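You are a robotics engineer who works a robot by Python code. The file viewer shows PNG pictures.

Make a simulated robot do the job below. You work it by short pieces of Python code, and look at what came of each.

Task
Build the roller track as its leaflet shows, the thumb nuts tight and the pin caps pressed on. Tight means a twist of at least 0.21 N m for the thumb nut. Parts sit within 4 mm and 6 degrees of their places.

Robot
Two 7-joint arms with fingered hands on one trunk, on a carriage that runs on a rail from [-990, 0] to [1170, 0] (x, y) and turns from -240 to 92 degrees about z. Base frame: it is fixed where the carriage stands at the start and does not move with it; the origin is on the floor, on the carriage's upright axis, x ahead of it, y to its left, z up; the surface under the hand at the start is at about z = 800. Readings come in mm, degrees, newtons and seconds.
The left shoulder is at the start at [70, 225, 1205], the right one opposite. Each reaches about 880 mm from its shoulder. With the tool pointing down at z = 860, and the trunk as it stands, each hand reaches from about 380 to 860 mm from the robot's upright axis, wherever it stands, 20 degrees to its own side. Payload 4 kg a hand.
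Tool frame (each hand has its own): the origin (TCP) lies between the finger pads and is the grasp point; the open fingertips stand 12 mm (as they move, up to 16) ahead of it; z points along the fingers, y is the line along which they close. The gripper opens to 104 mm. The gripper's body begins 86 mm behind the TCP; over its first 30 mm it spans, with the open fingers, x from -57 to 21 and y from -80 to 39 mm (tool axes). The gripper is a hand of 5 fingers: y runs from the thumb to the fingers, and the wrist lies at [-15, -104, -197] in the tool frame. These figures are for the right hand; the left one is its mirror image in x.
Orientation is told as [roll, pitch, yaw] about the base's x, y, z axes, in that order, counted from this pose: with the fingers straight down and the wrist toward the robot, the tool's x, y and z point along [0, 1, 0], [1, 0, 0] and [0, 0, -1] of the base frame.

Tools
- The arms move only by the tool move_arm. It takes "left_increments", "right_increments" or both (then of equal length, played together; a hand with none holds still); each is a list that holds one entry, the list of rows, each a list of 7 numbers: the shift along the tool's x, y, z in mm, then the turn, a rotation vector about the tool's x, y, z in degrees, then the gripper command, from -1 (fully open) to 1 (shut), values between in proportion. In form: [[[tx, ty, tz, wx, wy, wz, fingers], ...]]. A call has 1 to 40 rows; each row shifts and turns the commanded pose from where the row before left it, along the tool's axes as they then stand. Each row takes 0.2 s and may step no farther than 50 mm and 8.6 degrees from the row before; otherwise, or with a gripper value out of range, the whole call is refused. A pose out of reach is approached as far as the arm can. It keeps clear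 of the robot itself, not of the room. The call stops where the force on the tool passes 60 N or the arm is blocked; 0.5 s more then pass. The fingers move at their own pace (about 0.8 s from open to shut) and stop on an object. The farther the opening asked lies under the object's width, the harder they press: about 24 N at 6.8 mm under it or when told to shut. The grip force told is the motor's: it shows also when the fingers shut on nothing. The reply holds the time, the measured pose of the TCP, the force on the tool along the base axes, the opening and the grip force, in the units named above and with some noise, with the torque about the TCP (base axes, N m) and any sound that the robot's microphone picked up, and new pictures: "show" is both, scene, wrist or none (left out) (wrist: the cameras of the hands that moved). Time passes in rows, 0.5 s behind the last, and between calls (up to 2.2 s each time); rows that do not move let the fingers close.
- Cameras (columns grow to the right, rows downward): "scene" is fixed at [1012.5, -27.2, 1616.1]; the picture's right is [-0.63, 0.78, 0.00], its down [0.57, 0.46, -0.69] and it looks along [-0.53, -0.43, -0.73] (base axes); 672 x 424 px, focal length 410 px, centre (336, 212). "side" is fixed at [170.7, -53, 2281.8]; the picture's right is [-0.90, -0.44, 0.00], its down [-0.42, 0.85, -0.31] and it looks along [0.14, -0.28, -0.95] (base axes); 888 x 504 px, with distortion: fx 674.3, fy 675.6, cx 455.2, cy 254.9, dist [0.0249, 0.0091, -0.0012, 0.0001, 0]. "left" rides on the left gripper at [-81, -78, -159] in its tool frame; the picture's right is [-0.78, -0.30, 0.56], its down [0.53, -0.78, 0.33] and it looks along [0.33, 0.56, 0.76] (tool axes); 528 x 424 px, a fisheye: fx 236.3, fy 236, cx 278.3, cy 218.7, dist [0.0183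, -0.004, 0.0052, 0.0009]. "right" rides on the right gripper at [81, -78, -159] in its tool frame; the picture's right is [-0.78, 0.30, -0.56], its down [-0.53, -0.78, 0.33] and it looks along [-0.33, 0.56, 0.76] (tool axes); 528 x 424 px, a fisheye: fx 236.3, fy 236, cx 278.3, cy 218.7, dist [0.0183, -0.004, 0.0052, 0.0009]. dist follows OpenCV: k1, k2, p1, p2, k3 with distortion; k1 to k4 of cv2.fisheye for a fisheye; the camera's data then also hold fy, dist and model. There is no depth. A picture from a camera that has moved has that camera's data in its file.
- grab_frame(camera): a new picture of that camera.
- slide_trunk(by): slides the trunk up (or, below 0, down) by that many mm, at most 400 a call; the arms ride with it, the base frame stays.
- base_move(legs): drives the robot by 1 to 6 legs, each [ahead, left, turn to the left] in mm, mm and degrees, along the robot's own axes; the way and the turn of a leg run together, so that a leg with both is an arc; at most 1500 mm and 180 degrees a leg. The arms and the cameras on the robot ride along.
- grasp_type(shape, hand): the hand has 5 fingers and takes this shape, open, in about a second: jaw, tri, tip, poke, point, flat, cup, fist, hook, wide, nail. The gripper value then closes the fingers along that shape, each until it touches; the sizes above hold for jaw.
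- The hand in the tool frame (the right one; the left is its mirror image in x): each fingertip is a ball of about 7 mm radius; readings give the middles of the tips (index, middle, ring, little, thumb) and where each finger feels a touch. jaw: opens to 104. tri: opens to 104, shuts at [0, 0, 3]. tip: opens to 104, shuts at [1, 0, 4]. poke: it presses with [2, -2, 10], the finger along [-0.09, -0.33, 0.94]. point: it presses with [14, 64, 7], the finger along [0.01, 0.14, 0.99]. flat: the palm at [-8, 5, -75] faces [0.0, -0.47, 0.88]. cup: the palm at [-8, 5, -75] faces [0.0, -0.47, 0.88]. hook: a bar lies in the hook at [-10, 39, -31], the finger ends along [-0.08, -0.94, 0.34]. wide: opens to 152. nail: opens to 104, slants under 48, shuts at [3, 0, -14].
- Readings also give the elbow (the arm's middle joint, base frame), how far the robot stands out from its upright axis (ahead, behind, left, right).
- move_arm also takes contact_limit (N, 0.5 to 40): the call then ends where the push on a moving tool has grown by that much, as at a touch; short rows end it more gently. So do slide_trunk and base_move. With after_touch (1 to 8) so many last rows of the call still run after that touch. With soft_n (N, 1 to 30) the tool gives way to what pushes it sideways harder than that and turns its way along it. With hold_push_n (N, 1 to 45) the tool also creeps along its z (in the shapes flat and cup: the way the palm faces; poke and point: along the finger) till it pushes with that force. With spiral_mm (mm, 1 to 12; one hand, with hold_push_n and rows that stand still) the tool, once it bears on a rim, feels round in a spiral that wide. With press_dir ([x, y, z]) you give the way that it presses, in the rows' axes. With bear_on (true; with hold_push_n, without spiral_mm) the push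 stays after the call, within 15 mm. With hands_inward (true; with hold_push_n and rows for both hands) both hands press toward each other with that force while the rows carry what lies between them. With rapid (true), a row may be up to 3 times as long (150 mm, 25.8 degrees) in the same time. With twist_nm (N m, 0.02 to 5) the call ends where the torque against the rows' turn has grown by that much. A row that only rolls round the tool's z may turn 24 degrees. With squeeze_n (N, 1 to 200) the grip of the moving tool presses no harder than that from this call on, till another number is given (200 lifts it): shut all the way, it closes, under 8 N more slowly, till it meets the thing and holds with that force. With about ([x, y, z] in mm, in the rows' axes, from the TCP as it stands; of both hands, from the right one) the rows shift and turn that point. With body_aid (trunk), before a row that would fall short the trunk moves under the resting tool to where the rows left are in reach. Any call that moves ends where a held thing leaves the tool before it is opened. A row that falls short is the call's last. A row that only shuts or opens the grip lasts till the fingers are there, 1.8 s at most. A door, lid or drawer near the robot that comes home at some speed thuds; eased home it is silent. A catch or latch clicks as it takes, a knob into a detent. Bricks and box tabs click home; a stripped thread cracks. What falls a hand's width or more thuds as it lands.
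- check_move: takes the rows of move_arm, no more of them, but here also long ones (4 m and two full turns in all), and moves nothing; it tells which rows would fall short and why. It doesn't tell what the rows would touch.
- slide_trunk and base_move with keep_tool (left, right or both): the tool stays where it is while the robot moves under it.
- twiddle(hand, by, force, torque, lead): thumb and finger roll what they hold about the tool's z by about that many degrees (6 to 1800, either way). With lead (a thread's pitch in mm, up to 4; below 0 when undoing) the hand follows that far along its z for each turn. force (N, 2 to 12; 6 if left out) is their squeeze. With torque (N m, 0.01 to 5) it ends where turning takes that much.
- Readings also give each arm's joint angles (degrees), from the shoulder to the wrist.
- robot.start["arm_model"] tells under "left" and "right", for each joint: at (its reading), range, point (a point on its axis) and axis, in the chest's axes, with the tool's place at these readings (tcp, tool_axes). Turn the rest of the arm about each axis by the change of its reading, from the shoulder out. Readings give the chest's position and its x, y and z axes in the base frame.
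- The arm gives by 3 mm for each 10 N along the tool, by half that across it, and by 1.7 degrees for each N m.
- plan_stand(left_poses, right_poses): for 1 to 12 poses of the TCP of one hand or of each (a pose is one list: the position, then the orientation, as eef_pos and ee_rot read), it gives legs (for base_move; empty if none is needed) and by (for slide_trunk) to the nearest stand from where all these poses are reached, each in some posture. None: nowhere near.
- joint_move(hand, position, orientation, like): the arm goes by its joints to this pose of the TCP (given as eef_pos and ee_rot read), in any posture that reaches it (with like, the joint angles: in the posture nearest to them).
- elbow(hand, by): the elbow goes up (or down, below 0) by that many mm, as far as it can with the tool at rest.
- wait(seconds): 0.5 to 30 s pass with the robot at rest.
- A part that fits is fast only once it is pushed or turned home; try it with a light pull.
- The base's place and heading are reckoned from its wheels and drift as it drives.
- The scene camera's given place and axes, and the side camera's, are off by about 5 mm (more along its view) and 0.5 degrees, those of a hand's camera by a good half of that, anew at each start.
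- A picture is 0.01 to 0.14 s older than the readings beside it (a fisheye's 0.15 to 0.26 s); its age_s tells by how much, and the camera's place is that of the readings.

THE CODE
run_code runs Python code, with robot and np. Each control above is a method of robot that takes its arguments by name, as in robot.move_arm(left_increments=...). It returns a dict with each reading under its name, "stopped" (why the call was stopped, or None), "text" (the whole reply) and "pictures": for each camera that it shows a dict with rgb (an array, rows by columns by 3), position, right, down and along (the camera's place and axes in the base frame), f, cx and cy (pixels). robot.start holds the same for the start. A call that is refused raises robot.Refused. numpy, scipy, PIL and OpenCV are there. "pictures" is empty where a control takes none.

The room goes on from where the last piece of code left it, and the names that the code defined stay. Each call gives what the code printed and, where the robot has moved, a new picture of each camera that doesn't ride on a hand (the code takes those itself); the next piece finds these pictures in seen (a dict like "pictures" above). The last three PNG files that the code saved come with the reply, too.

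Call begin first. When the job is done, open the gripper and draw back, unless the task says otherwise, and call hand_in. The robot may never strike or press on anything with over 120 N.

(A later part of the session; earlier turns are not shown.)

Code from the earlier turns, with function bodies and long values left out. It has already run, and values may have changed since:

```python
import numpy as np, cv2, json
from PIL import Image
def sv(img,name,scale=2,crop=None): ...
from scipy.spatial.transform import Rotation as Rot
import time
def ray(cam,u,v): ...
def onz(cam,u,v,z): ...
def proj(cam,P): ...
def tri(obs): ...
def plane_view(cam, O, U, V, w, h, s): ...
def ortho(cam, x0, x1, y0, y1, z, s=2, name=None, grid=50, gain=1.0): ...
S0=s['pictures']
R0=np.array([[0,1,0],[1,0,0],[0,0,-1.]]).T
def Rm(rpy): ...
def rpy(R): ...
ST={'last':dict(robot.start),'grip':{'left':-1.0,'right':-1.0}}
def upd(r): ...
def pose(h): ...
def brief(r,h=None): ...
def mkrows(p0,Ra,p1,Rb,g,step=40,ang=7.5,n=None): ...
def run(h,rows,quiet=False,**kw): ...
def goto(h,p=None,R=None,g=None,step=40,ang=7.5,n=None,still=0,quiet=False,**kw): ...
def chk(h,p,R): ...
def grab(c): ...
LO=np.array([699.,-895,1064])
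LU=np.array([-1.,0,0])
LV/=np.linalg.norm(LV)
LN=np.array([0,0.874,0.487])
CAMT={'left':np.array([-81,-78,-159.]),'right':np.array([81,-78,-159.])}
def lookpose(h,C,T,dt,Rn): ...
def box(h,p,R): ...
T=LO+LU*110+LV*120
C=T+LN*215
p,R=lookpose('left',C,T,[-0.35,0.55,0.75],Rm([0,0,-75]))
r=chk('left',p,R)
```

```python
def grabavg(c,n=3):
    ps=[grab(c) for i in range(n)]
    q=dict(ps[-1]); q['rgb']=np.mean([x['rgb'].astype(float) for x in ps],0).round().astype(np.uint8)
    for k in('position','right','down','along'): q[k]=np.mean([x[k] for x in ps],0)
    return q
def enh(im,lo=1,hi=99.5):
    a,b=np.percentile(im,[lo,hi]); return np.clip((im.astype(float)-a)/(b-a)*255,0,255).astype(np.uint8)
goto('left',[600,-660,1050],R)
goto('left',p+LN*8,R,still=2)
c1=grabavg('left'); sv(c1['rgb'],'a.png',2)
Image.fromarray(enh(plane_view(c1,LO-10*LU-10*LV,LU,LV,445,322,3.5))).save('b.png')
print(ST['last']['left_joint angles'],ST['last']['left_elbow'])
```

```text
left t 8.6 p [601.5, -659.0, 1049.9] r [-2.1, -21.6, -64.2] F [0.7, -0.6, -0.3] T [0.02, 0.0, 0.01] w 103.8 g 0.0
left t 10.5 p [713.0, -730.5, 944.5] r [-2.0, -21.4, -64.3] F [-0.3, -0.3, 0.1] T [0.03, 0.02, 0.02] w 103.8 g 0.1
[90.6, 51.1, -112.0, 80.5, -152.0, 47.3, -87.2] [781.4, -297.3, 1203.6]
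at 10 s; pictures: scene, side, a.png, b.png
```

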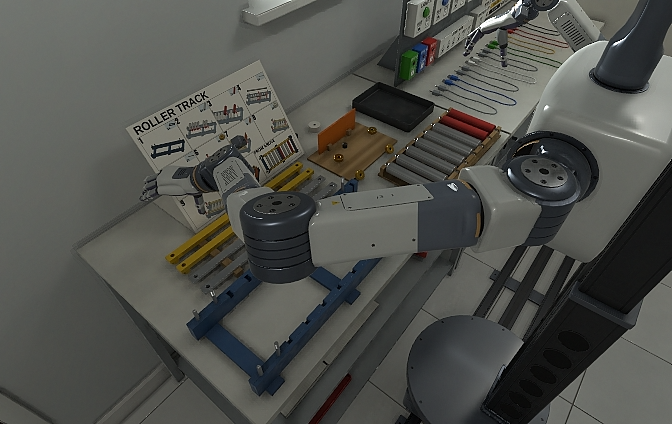

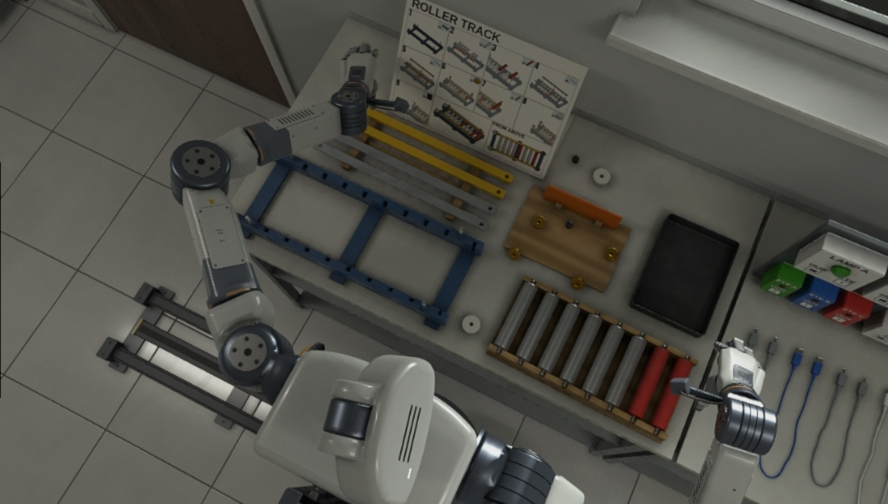

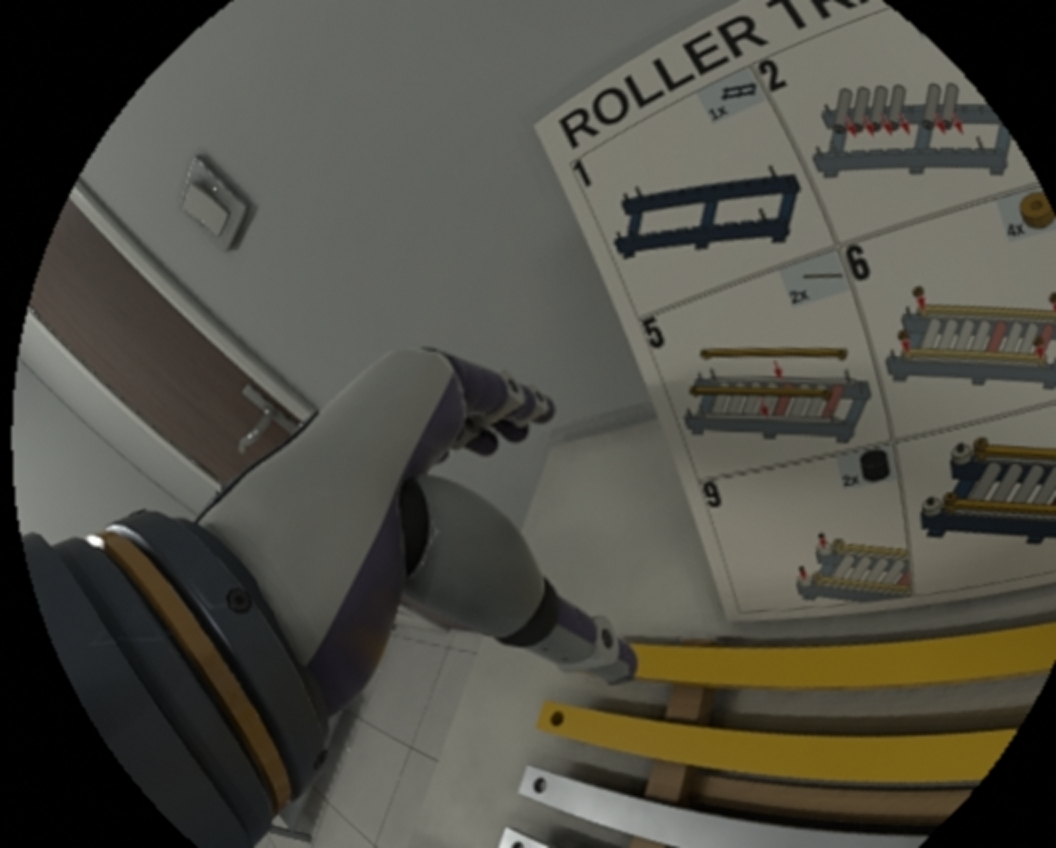

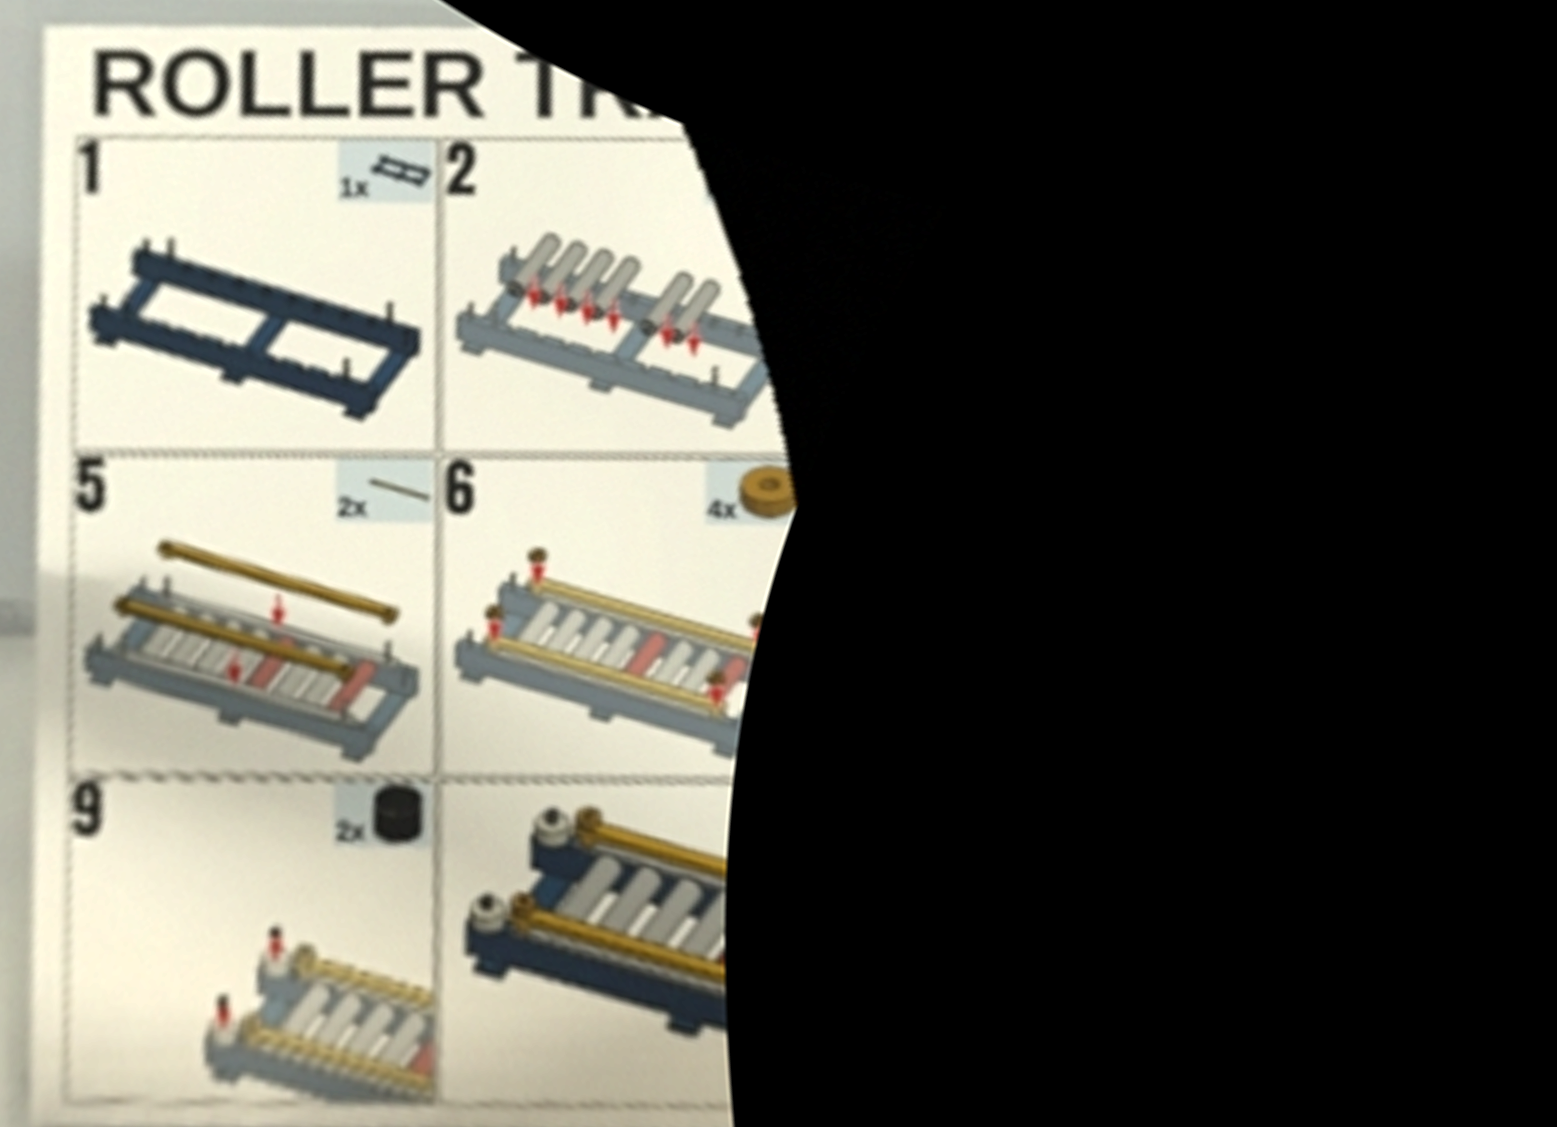

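```python
goto('left',p+LN*8+[-125,0,0],R,still=2)
c2=grabavg('left')
Image.fromarray(enh(plane_view(c2,LO+90*LU+20*LV,LU,LV,260,290,4.5))).save('a.png')
goto('left',p+LN*8+[-250,0,0],R,still=2)
c3=grabavg('left')
Image.fromarray(enh(plane_view(c3,LO+190*LU+20*LV,LU,LV,245,290,4.5))).save('b.png')
sv(c3['rgb'],'c.png',2)
```

```text
left t 11.9 p [586.4, -727.2, 945.5] r [-2.0, -21.4, -64.3] F [0.5, 0.3, -1.0] T [0.03, 0.03, 0.01] w 103.8 g 0.0
left t 13.3 p [465.8, -726.6, 945.6] r [-1.9, -21.9, -64.3] F [-0.4, 0.0, -0.2] T [0.0, 0.01, -0.02] w 103.8 g 0.1
at 13 s; pictures: scene, side, a.png, b.png, c.png
```

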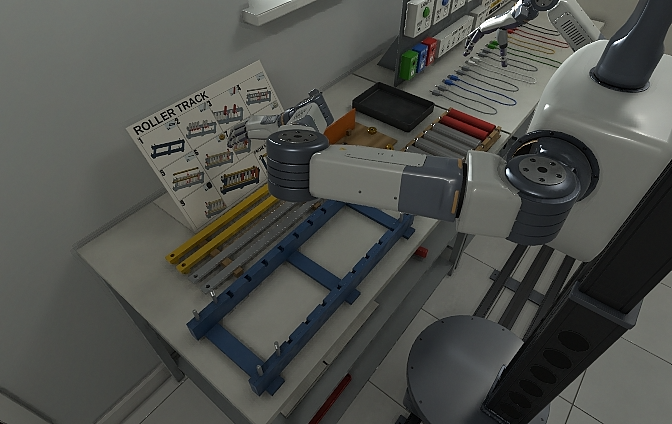

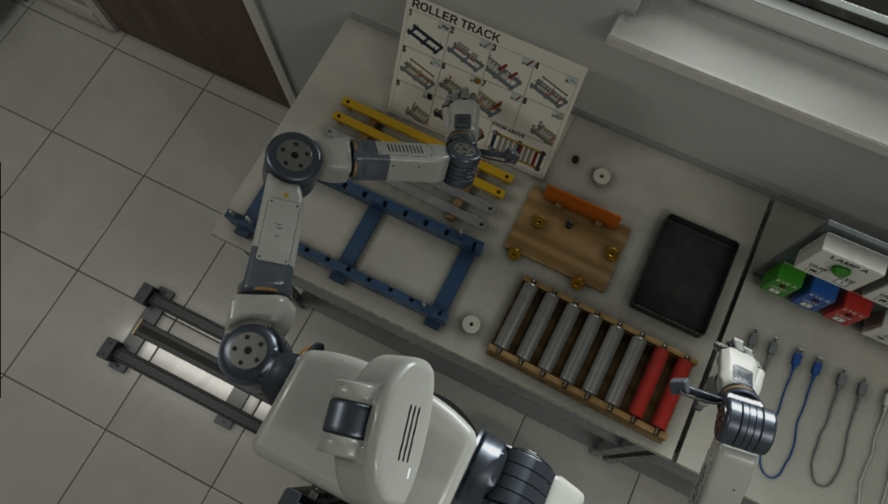

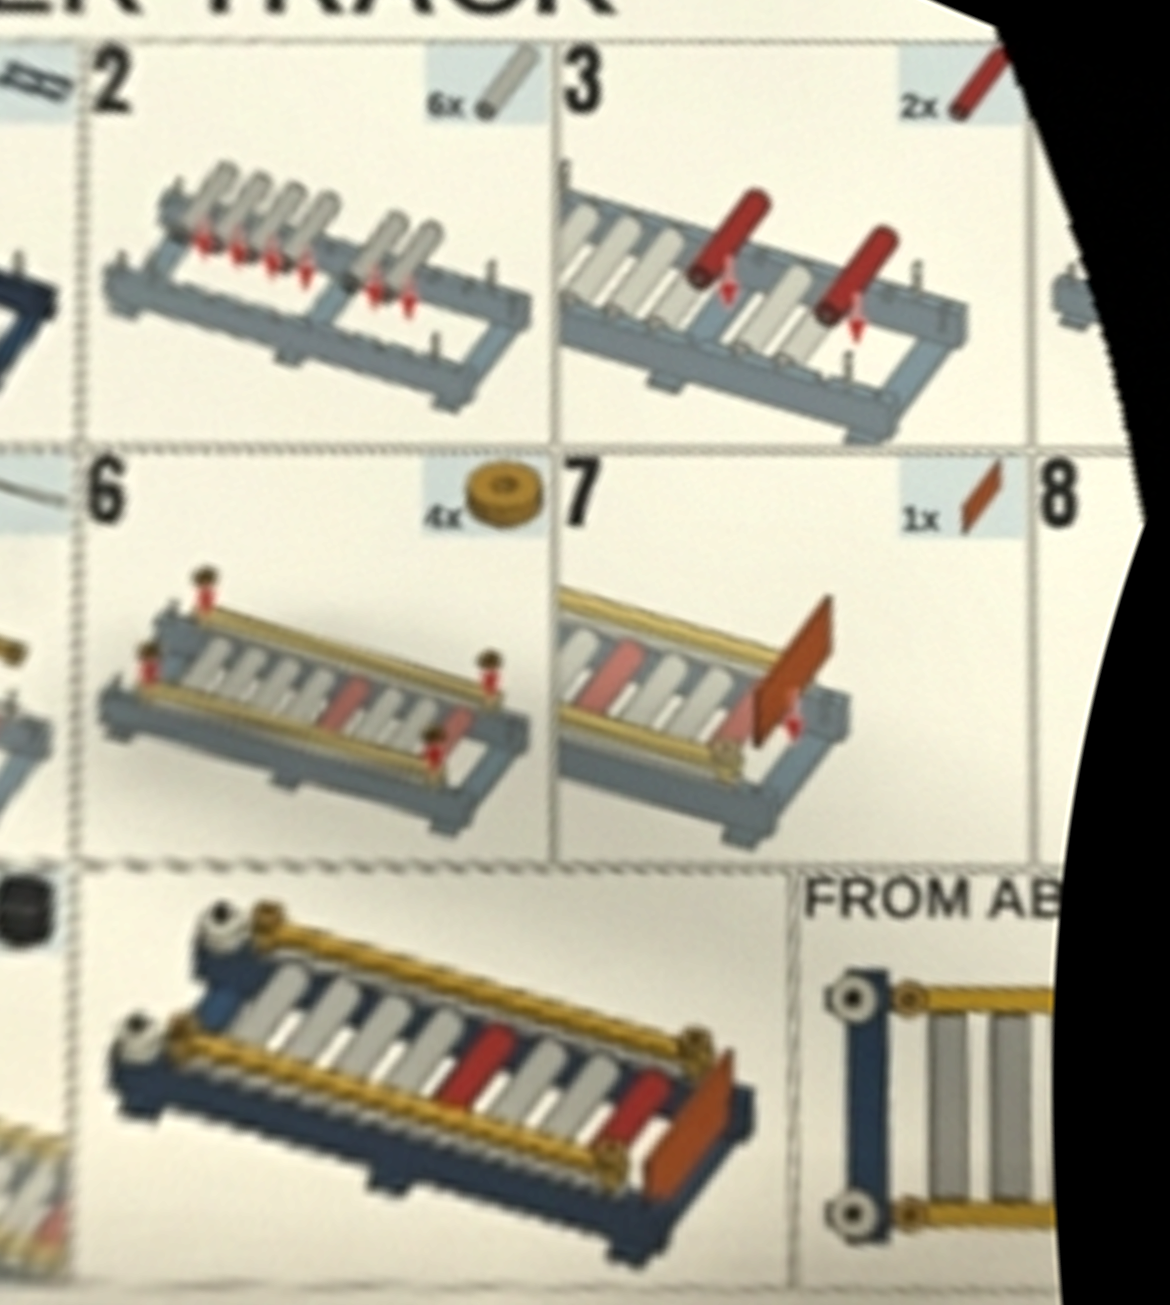

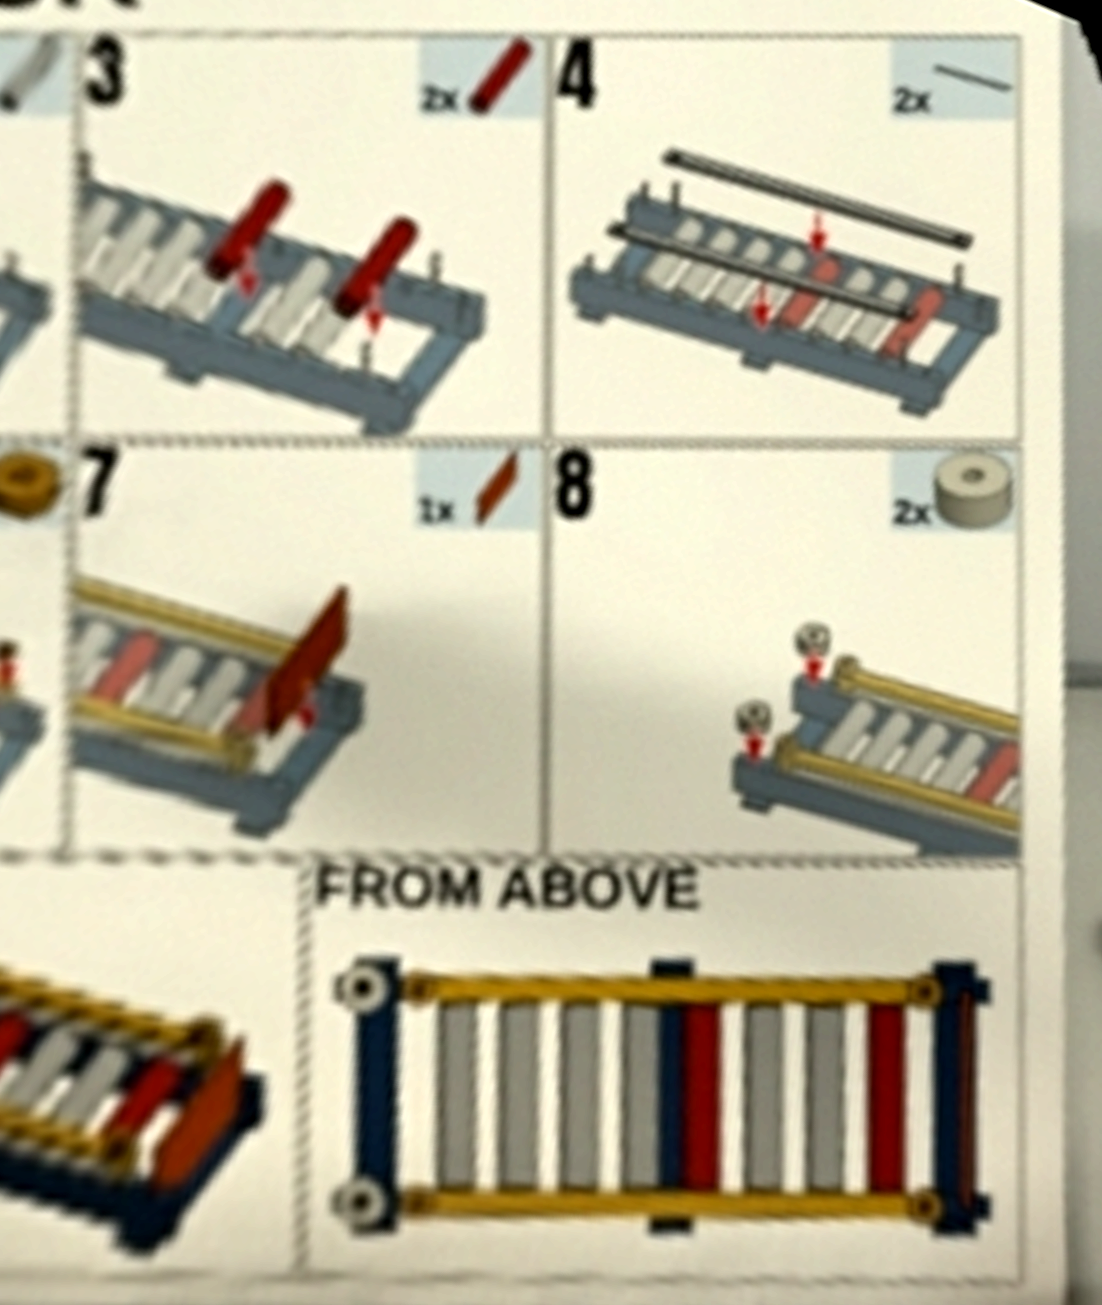

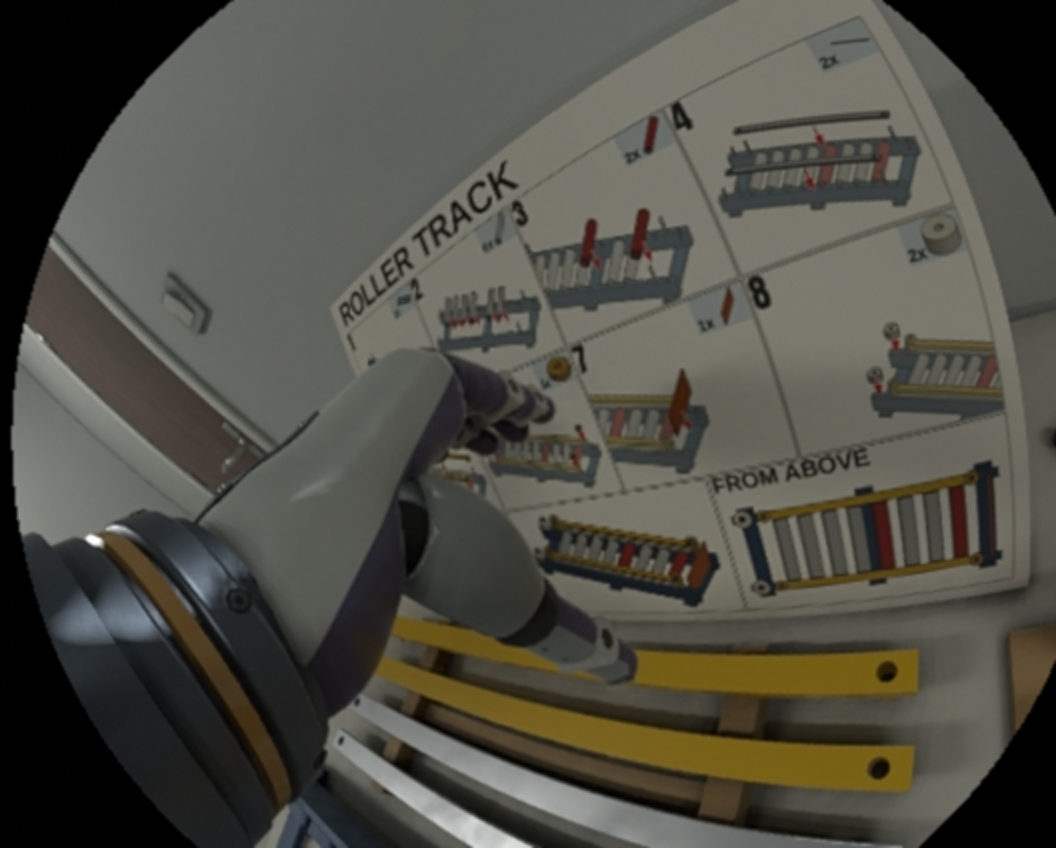

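```python
VIEWS=[]
def snap(h,n=2,tag=''):
    c=grabavg(h,n); c['hand']=h; c['tcp'],c['R']=pose(h); c['tag']=tag; VIEWS.append(c); return c
goto('left',[520,-600,980],[0,0,-90])
for P in ([500,-560,950],[700,-560,950],[860,-540,950]):
    goto('left',P,[0,0,-90],still=2); snap('left')
for i,n in enumerate('abc'): sv(VIEWS[i]['rgb'],n+'.png',2)
print(ST['last']['left_joint angles'],ST['last']['left_elbow'])
```

```text
left t 14.7 p [520.0, -597.4, 980.0] r [0.0, 0.0, -90.5] F [-0.8, -0.8, 0.2] T [0.01, 0.04, 0.03] w 103.8 g 0.1
left t 15.7 p [500.0, -561.0, 950.3] r [-0.2, 0.0, -89.9] F [0.0, -0.4, 0.3] T [0.0, -0.01, 0.0] w 103.8 g 0.2
left t 17.6 p [699.8, -559.0, 949.0] r [-0.2, 0.1, -90.0] F [0.2, 0.3, 0.7] T [-0.01, 0.0, 0.01] w 103.8 g 0.1
left t 19.6 p [849.2, -540.1, 953.3] r [0.6, 0.2, -89.6] F [0.2, 0.1, 0.4] T [0.02, 0.0, -0.01] w 103.8 g 0.1
[124.1, 81.6, -139.0, 88.5, -89.5, 38.3, -173.1] [861.3, -128.6, 1231.0]
at 20 s; pictures: scene, side, a.png, b.png, c.png
```

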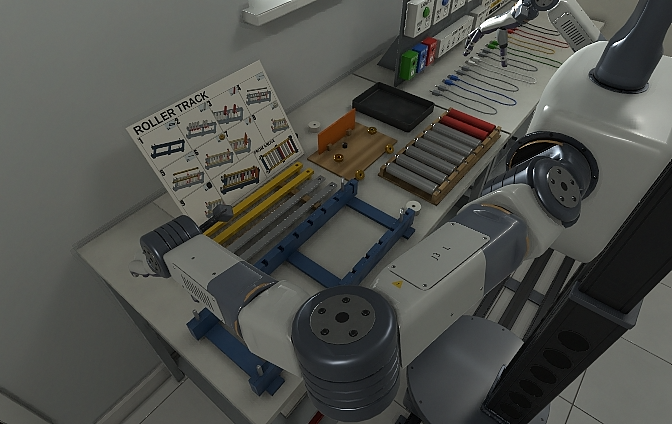

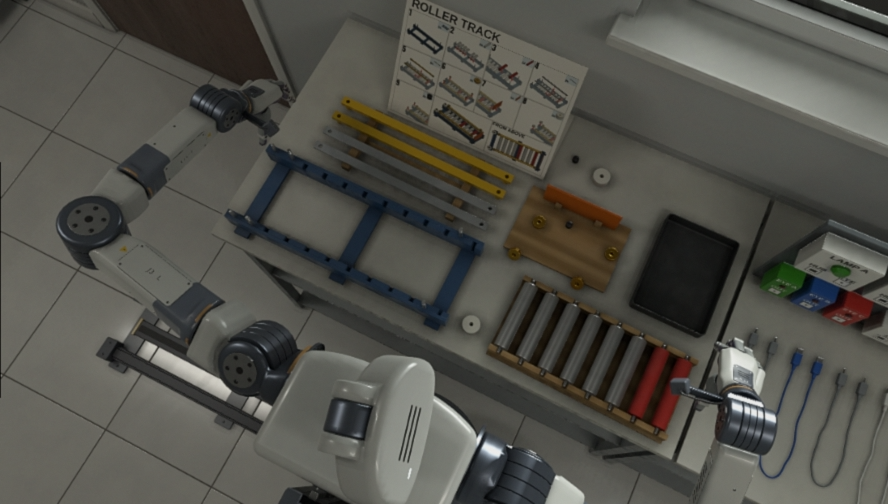

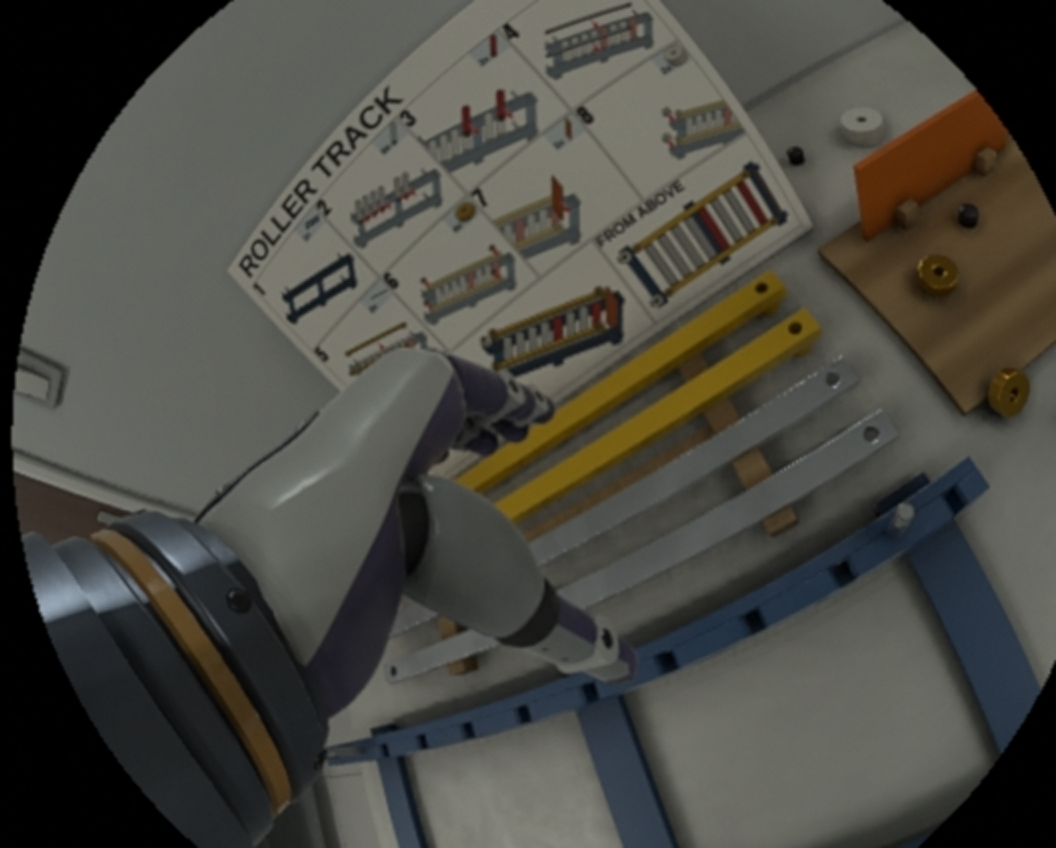

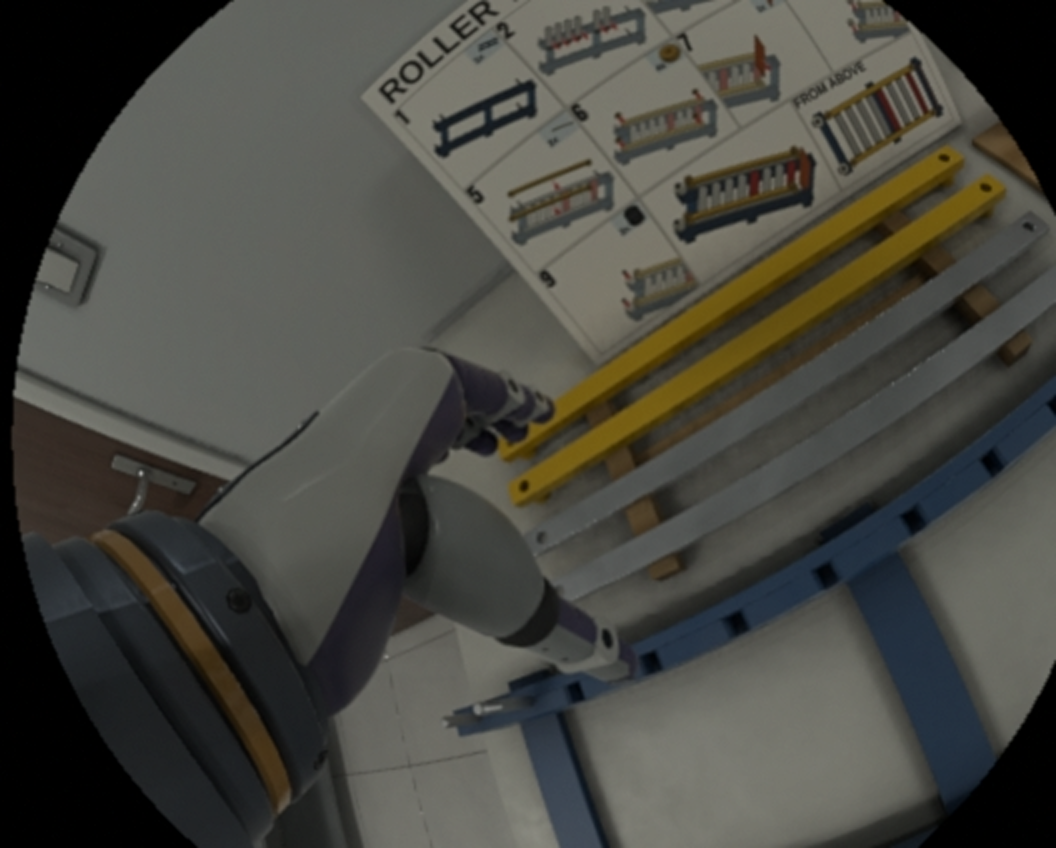

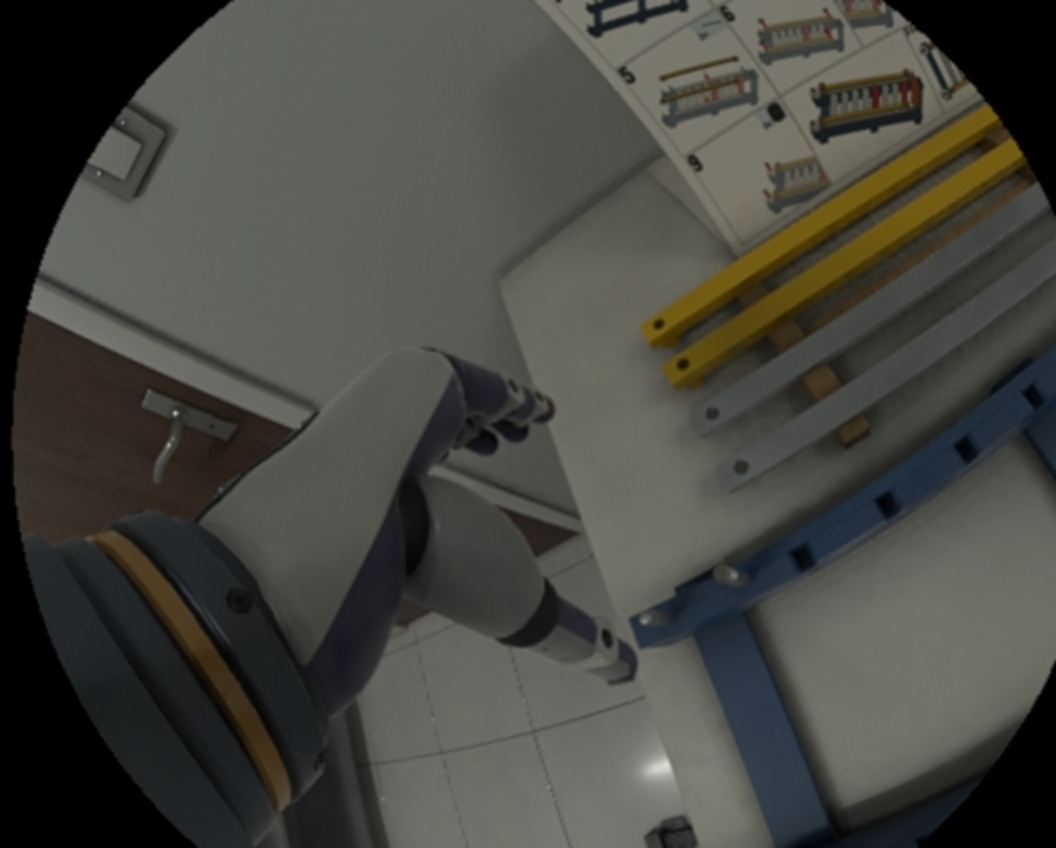

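```python
from scipy.optimize import least_squares
AM=robot.start['arm_model']
def rotm(a,t):
    K=np.array([[0,-a[2],a[1]],[a[2],0,-a[0]],[-a[1],a[0],0]]); return np.eye(3)+np.sin(t)*K+(1-np.cos(t))*K@K
for h in AM:
    AM[h]['P']=np.array(AM[h]['point']); A=np.array(AM[h]['axis']); AM[h]['A']=A/np.linalg.norm(A,axis=1)[:,None]; AM[h]['rg']=np.array(AM[h]['range'])
def fk(h,q,full=False):
    m=AM[h]; R=np.eye(3); t=np.zeros(3); ps=[];ax=[]
    for i in range(7):
        ps.append(R@m['P'][i]+t); ax.append(R@m['A'][i])
        Ri=rotm(m['A'][i],np.radians(q[i]-m['at'][i])); ti=m['P'][i]-Ri@m['P'][i]
        t=R@ti+t; R=R@Ri
    p=R@np.array(m['tcp'])+t; Rt=R@np.array(m['tool_axes']).T
    return (p,Rt,np.array(ps),np.array(ax)) if full else (p,Rt)
def chest():
    L=ST['last']; return np.array(L['chest position'],float),np.array(L['chest axes'],float).T
def mkchest(x,hd,z): return np.array([x,0,z],float),Rot.from_euler('z',hd,degrees=True).as_matrix()
for h in ('left','right'):
    cp,cR=chest(); pp,RR=fk(h,ST['last'][h+'_joint angles']); print(cp+cR@pp,rpy(cR@RR),ST['last'][h+'_eef_pos'],ST['last'][h+'_ee_rot'])
def ik(h,p,R,q0,ch=None,iters=60,center=0.0):
    cp,cR=ch if ch is not None else chest()
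    pt=cR.T@(np.array(p,float)-cp); Rt=cR.T@R; q=np.array(q0,float); rg=AM[h]['rg']
    for it in range(iters):
        pp,RR,ps,ax=fk(h,q,True)
        e=np.r_[(pt-pp)/300,Rot.from_matrix(Rt@RR.T).as_rotvec()]
        J=np.vstack([np.cross(ax,pp-ps).T/300,ax.T])
        Jp=J.T@np.linalg.inv(J@J.T+1e-4*np.eye(6))
        dq=Jp@e
        if center and it<iters-8:
            mid=rg.mean(1); half=(rg[:,1]-rg[:,0])/2; u=(q-mid)/half
            dq+=(np.eye(7)-Jp@J)@(-center*u**5)
        n=np.abs(dq).max()
        if n>0.4: dq*=0.4/n
        q=np.clip(q+np.degrees(dq),rg[:,0],rg[:,1])
        if not center and np.linalg.norm(e)<1e-4: break
    pp,RR,ps,ax=fk(h,q,True)
    err=np.linalg.norm(pt-pp)+300*np.linalg.norm(Rot.from_matrix(Rt@RR.T).as_rotvec())
    return q,err,np.min(np.minimum(q-rg[:,0],rg[:,1]-q)),cp+cR@ps[3]
def iks(h,p,R,ch=None,n=24,seed=0,show=True):
    R=np.array(R,float)
    if R.shape==(3,): R=Rm(R)
    rs=np.random.RandomState(seed); rg=AM[h]['rg']; out=[]
    for i in range(n):
        q,err,mg,el=ik(h,p,R,rs.uniform(rg[:,0],rg[:,1])*0.7,ch,50,0.5)
        if err<1 and not any(np.abs(q-o[1]).max()<25 for o in out): out.append((mg,q,el))
    out.sort(key=lambda o:-o[0])
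    if show:
        for o in out[:5]: print('  mg %.0f'%o[0],o[1].round(0),'elbow',o[2].round(0))
    return out
np.set_printoptions(suppress=True,linewidth=160,precision=2)
for h in ('left','right'):
  for yaw in (0,-45,-90,-135,-180):
    print(h,yaw); iks(h,[600 if h=='left' else 400,-430,850],[0,0,yaw])
```

```text
[ 851.12672581 -541.06917744  953.08629301] [  0.4749698    0.09626749 -89.46099499] [849.2, -540.1, 953.3] [0.6, 0.2, -89.6]
[-170.58745515 -407.03067883 1043.72967341] [ 3.42728816e-02 -2.96281237e-02 -8.95414154e+01] [-170.8, -408.0, 1043.9] [0.0, 0.0, -89.6]
left 0
  mg 16 [  89.   46. -120.  116. -115.   99.  -15.] elbow [ 762. -316. 1195.]
  mg 7 [   9.  -16.    5.  116.  -58. -108.   59.] elbow [ 436. -142.  890.]
  mg 6 [   9.  -17.    6.  116.  121.  107. -121.] elbow [ 430. -142.  892.]
  mg 6 [  73.   50. -100.  116.   57. -109.  159.] elbow [ 777. -291. 1139.]
left -45
  mg 15 [  74.   61. -106.  129. -148.   91.  -58.] elbow [ 819. -238. 1154.]
  mg 15 [ -2.   0.   1. 129. -24. -98.  34.] elbow [532. -79. 869.]
  mg 15 [ 51.  62. -80. 129.  26. -97. 112.] elbow [ 821. -207. 1100.]
  mg 9 [  -2.    0.    1.  129.  155.   98. -146.] elbow [531. -79. 869.]
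left -90
  mg 14 [ 33.  76. -62. 130.  27. -58.  68.] elbow [ 855. -129. 1129.]
  mg 14 [  7.  68. -33. 130.  28. -63.  56.] elbow [ 842. -101. 1077.]
  mg 14 [ -8.  39.  -3. 130.  25. -78.  26.] elbow [742. -50. 944.]
  mg 11 [  38.   76.  -69.  130. -153.   58. -111.] elbow [ 855. -133. 1136.]
  mg 0 [108. -22. 147. 130. 152.  63.  45.] elbow [ 414. -378. 1291.]
left -135
  mg 26 [ 16.  76. -38. 118.  75. -41. -12.] elbow [ 856. -107. 1123.]
  mg 26 [ -3.  59.  -8. 118.  69. -60. -20.] elbow [ 818.  -76. 1028.]
  mg 12 [-54. 119.  11. 118.  58.  -5.  27.] elbow [ 827. -213. 1290.]
  mg 9 [105. -13. 138. 118. 118.  77.  22.] elbow [ 466. -396. 1280.]
  mg 6 [   9.   73.  -29.  118. -106.   45.  166.] elbow [ 852. -100. 1105.]
left -180
  mg 42 [ 34.  67. -48. 102. -76.  67. 109.] elbow [ 838. -158. 1096.]
  mg 42 [ 57.  72. -78. 102. -67.  58. 105.] elbow [ 846. -174. 1144.]
  mg 42 [ 30.  66. -43. 102. 102. -70. -71.] elbow [ 834. -154. 1085.]
  mg 10 [101. -13. 133. 102.  90.  85.   5.] elbow [ 468. -400. 1259.]
  mg 6 [-60. 130.  14. 102.  -9.  34.  65.] elbow [ 789. -268. 1301.]
right 0
  mg 40 [ 51.  17. -71.  99.  65. -64. -20.] elbow [  -2. -332. 1005.]
  mg 20 [  37.   10.  -54.   99. -125.   78.  152.] elbow [  35. -286.  948.]
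  mg 6 [ 107.   -0. -141.   99.   -4.    5.  105.] elbow [  96. -401. 1294.]
  mg 1 [ 110.   -4. -146.   99. -131.   -7. -124.] elbow [ 118. -395. 1309.]
right -45
  mg 34 [ 53.  17. -81. 110.  30. -71.  45.] elbow [  -2. -338. 1013.]
  mg 20 [  77.   16. -106.  110. -144.   58. -112.] elbow [   6. -394. 1128.]
right -90
  mg 21 [  88.   -2. -117.  106. -135.   81.  -58.] elbow [ 110. -410. 1189.]
  mg 19 [ 67.   5. -98. 106.  29. -96. 103.] elbow [  71. -384. 1073.]
  mg 14 [  20.   -6.  -56.  106.  -18. -101.   51.] elbow [ 134. -195.  896.]
  mg 9 [  10.  -14.  -47.  106.  151.   95. -141.] elbow [ 177. -139.  890.]
right -135
  mg 9 [  79.  -10. -108.   89.   59. -106.  148.] elbow [ 160. -395. 1139.]
  mg 9 [  89.  -14. -117.   89. -109.   96.  -27.] elbow [ 182. -396. 1192.]
right -180
  mg 4 [  85.  -19. -115.   68.  -87.  104.   -2.] elbow [ 211. -384. 1172.]
at 20 s; pictures: none, as the robot has not moved
```

```python
def track(h,poses,q0,ch):
    q=np.array(q0,float); res=[]
    for p,R in poses:
        q,err,mg,el=ik(h,p,R,q,ch,25,0.5); res.append((err,mg,el[2],q.copy()))
    return res
t0=time.time()
out=[]
for h,yaw,q0 in(('right',0,[51,17,-71,99,65,-64,-20]),('left',-180,[57,72,-78,102,-67,58,105])):
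  for x in (range(250,551,50) if h=='right' else range(50,351,50)):
    for hd in (-120,-105,-90,-75,-60,-45):
      for z in (1130,1205):
        ch=mkchest(x,hd,z)
        xs=[400,600,790] if h=='right' else [200,0,-175]
        xs2=[400,200,0,-175] if h=='right' else [200,400,600,790]
        a=track(h,[([xx,-420,835],Rm([0,0,yaw])) for xx in xs],q0,ch)+track(h,[([xx,-420,835],Rm([0,0,yaw])) for xx in xs2],q0,ch)
        out.append((min(r[1] for r in a) if max(r[0] for r in a)<1 else -max(r[0] for r in a),h,x,hd,z,min(r[2] for r in a)))
out.sort(key=lambda o:-o[0])
for o in out[:15]: print(o)
print(time.time()-t0)
```

```text
(np.float64(16.36621668991866), 'right', 350, -60, 1205, np.float64(998.4106980139597))
(np.float64(16.29985373775081), 'right', 450, -75, 1130, np.float64(973.4386645780454))
(np.float64(14.584109446396639), 'right', 450, -75, 1205, np.float64(998.7948840032681))
(np.float64(14.560895396025444), 'right', 400, -60, 1205, np.float64(1000.4970678462621))
(np.float64(11.306302824717282), 'right', 400, -75, 1130, np.float64(977.0773491809225))
(np.float64(10.941471843180835), 'right', 300, -45, 1205, np.float64(1005.664872255682))
(np.float64(10.115022049955563), 'right', 300, -60, 1205, np.float64(1002.3129563822474))
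(np.float64(9.954584926685556), 'right', 350, -60, 1130, np.float64(972.5800521251548))
(np.float64(9.529225265184722), 'right', 400, -75, 1205, np.float64(999.5648097877751))
(np.float64(8.985705504157778), 'right', 350, -45, 1205, np.float64(1011.6869544623364))
(np.float64(8.640806760880281), 'right', 250, -45, 1205, np.float64(1006.0133720686025))
(np.float64(8.088970432833008), 'left', 150, -105, 1205, np.float64(907.9648854439986))
(np.float64(8.000161486460911), 'right', 400, -60, 1130, np.float64(969.7815298086759))
(np.float64(7.973728728894997), 'right', 400, -45, 1205, np.float64(997.1936974032569))
(np.float64(7.631129081856301), 'right', 300, -60, 1130, np.float64(978.1786031122809))
22.890820741653442
at 20 s; pictures: none, as the robot has not moved
```

```python
def js(h): print(h,'q',ST['last'][h+'_joint angles'],'elbow',ST['last'][h+'_elbow'])
goto('left',[780,-470,1100],[0,0,-100]); js('left')
o=iks('left',[800,-200,950],[0,0,-60])
o=iks('left',[760,-120,850],[0,0,-60])
o=iks('left',[800,-350,1050],[0,0,-100])
```

```text
left t 21.1 p [807.8, -507.0, 1031.7] r [0.4, -0.1, -94.1] F [-0.7, 0.6, 0.0] T [0.02, 0.01, 0.0] w 103.8 g 0.0
left q [133.5, 90.4, -130.1, 101.4, -94.8, 56.6, -172.2] elbow [868.7, -83.6, 1206.0]
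  mg 0 [  63.  143. -100.  144. -137.   30. -120.] elbow [ 746.  166. 1323.]
  mg 0 [ -55.   22.   72.  144. -122.   78. -165.] elbow [ 670.  181. 1028.]
  mg 0 [ -7. 143. -79. 144. 129.  38.  -1.] elbow [ 746. -103. 1467.]
  mg 0 [129.  26. 108. 144. 122.  72.  28.] elbow [ 697. -303. 1388.]
  mg 0 [ 108.   20.  108.  144.  -55.  -90. -140.] elbow [ 664. -367. 1299.]
  mg 3 [-14. 116. -91. 141. 127.  63. -17.] elbow [ 842.  -97. 1334.]
  mg 3 [138.  62. 108. 141. 127.  74.  -9.] elbow [ 838. -166. 1309.]
  mg 3 [  37.  124. -124.  141.  -47.  -42.  141.] elbow [ 816.   48. 1345.]
  mg 3 [150.  64. 100. 141. -53. -69. 168.] elbow [ 841. -136. 1322.]
  mg 3 [-41. -14.  73. 141.  52. -76. -24.] elbow [464. 145. 951.]
  mg 22 [ 126.    4.  105.  122.  -86.  -83. -134.] elbow [ 570. -345. 1404.]
  mg 22 [130.   5. 107. 122.  93.  79.  46.] elbow [ 575. -332. 1420.]
  mg 22 [-31.  58.  63. 122.  82. -90.  -6.] elbow [ 823.   10. 1060.]
  mg 7 [ 15. 140. -52. 122.  -5.  19. 115.] elbow [ 758.  -15. 1453.]
at 21 s; pictures: scene, side
```

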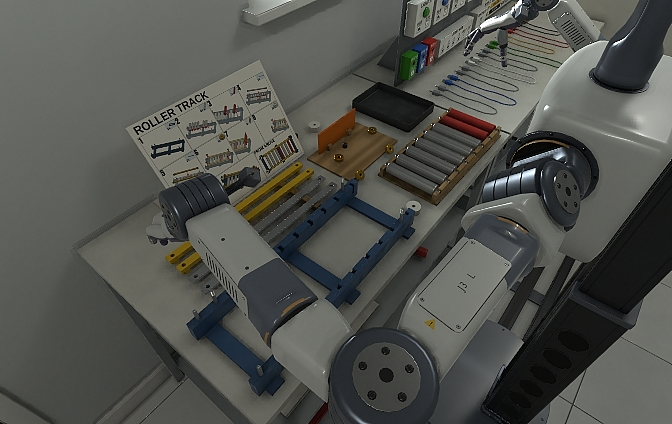

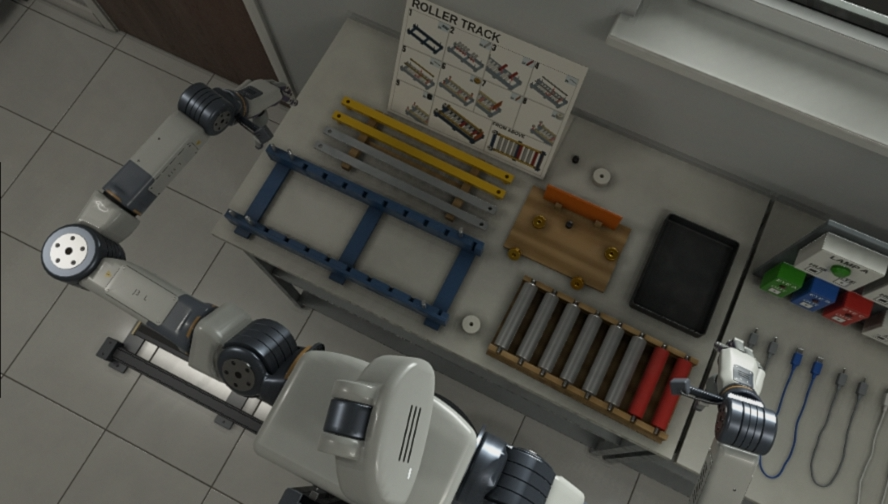

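```python
try:
    r=upd(robot.joint_move(hand='left',position=[800,-400,1080],orientation=[0,0,-90],like=[-14,60,45,122,69,-91,9.5])); print(r['text'])
except robot.Refused as e: print('refused',e)
```

```text
time_s: 27.9
left_eef_pos: [799.8, -400.5, 1080.6]
left_ee_rot: [0.1, -0.1, -90.2]
left_force: [-0.7, 1.2, 0.0]
left_ft_torque: [0.01, 0.03, 0.0]
left_width: 103.8
left_grasp_force: 0.1
left_shape: jaw
left_fingertips: [[-6.1, 58.5, 3.2], [11.3, 59.1, 4.1], [26.8, 60.1, 0.3], [42.9, 57.1, -18.6], [0.5, -59.3, 1.6]]
left_joint angles: [-18.1, 65.7, 50.9, 118.5, 75.2, -90.6, 8.3]
left_elbow: [845.4, -40.0, 1084.4]
right_eef_pos: [-170.9, -407.7, 1043.7]
right_ee_rot: [0.0, 0.0, -89.6]
right_force: [0.1, 0.9, -0.5]
right_ft_torque: [-0.01, 0.01, 0.01]
right_width: 103.4
right_grasp_force: 0.1
right_shape: jaw
right_fingertips: [[6.2, 57.5, 3.7], [-11.0, 58.6, 4.1], [-28.0, 59.1, -0.1], [-42.5, 57.6, -19.5], [-0.1, -58.9, 1.9]]
right_joint angles: [-14.5, 59.5, 44.7, 122.4, 68.7, -91.0, 9.2]
right_elbow: [-224.2, -44.5, 1051.2]
trunk travel left (down, up): [-705.0, 235.0]
robot x, y, heading: [303.9, -0.5, -89.3]
stands out: [480.0, 228.0, 1089.0, 1513.0]
chest position: [301.5, -0.3, 1208.5]
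chest axes: [[0.0068, -1.0, 0.0002], [1.0, 0.0068, 0.0], [0.0, 0.0002, 1.0]]
at 28 s; pictures: scene, side
```

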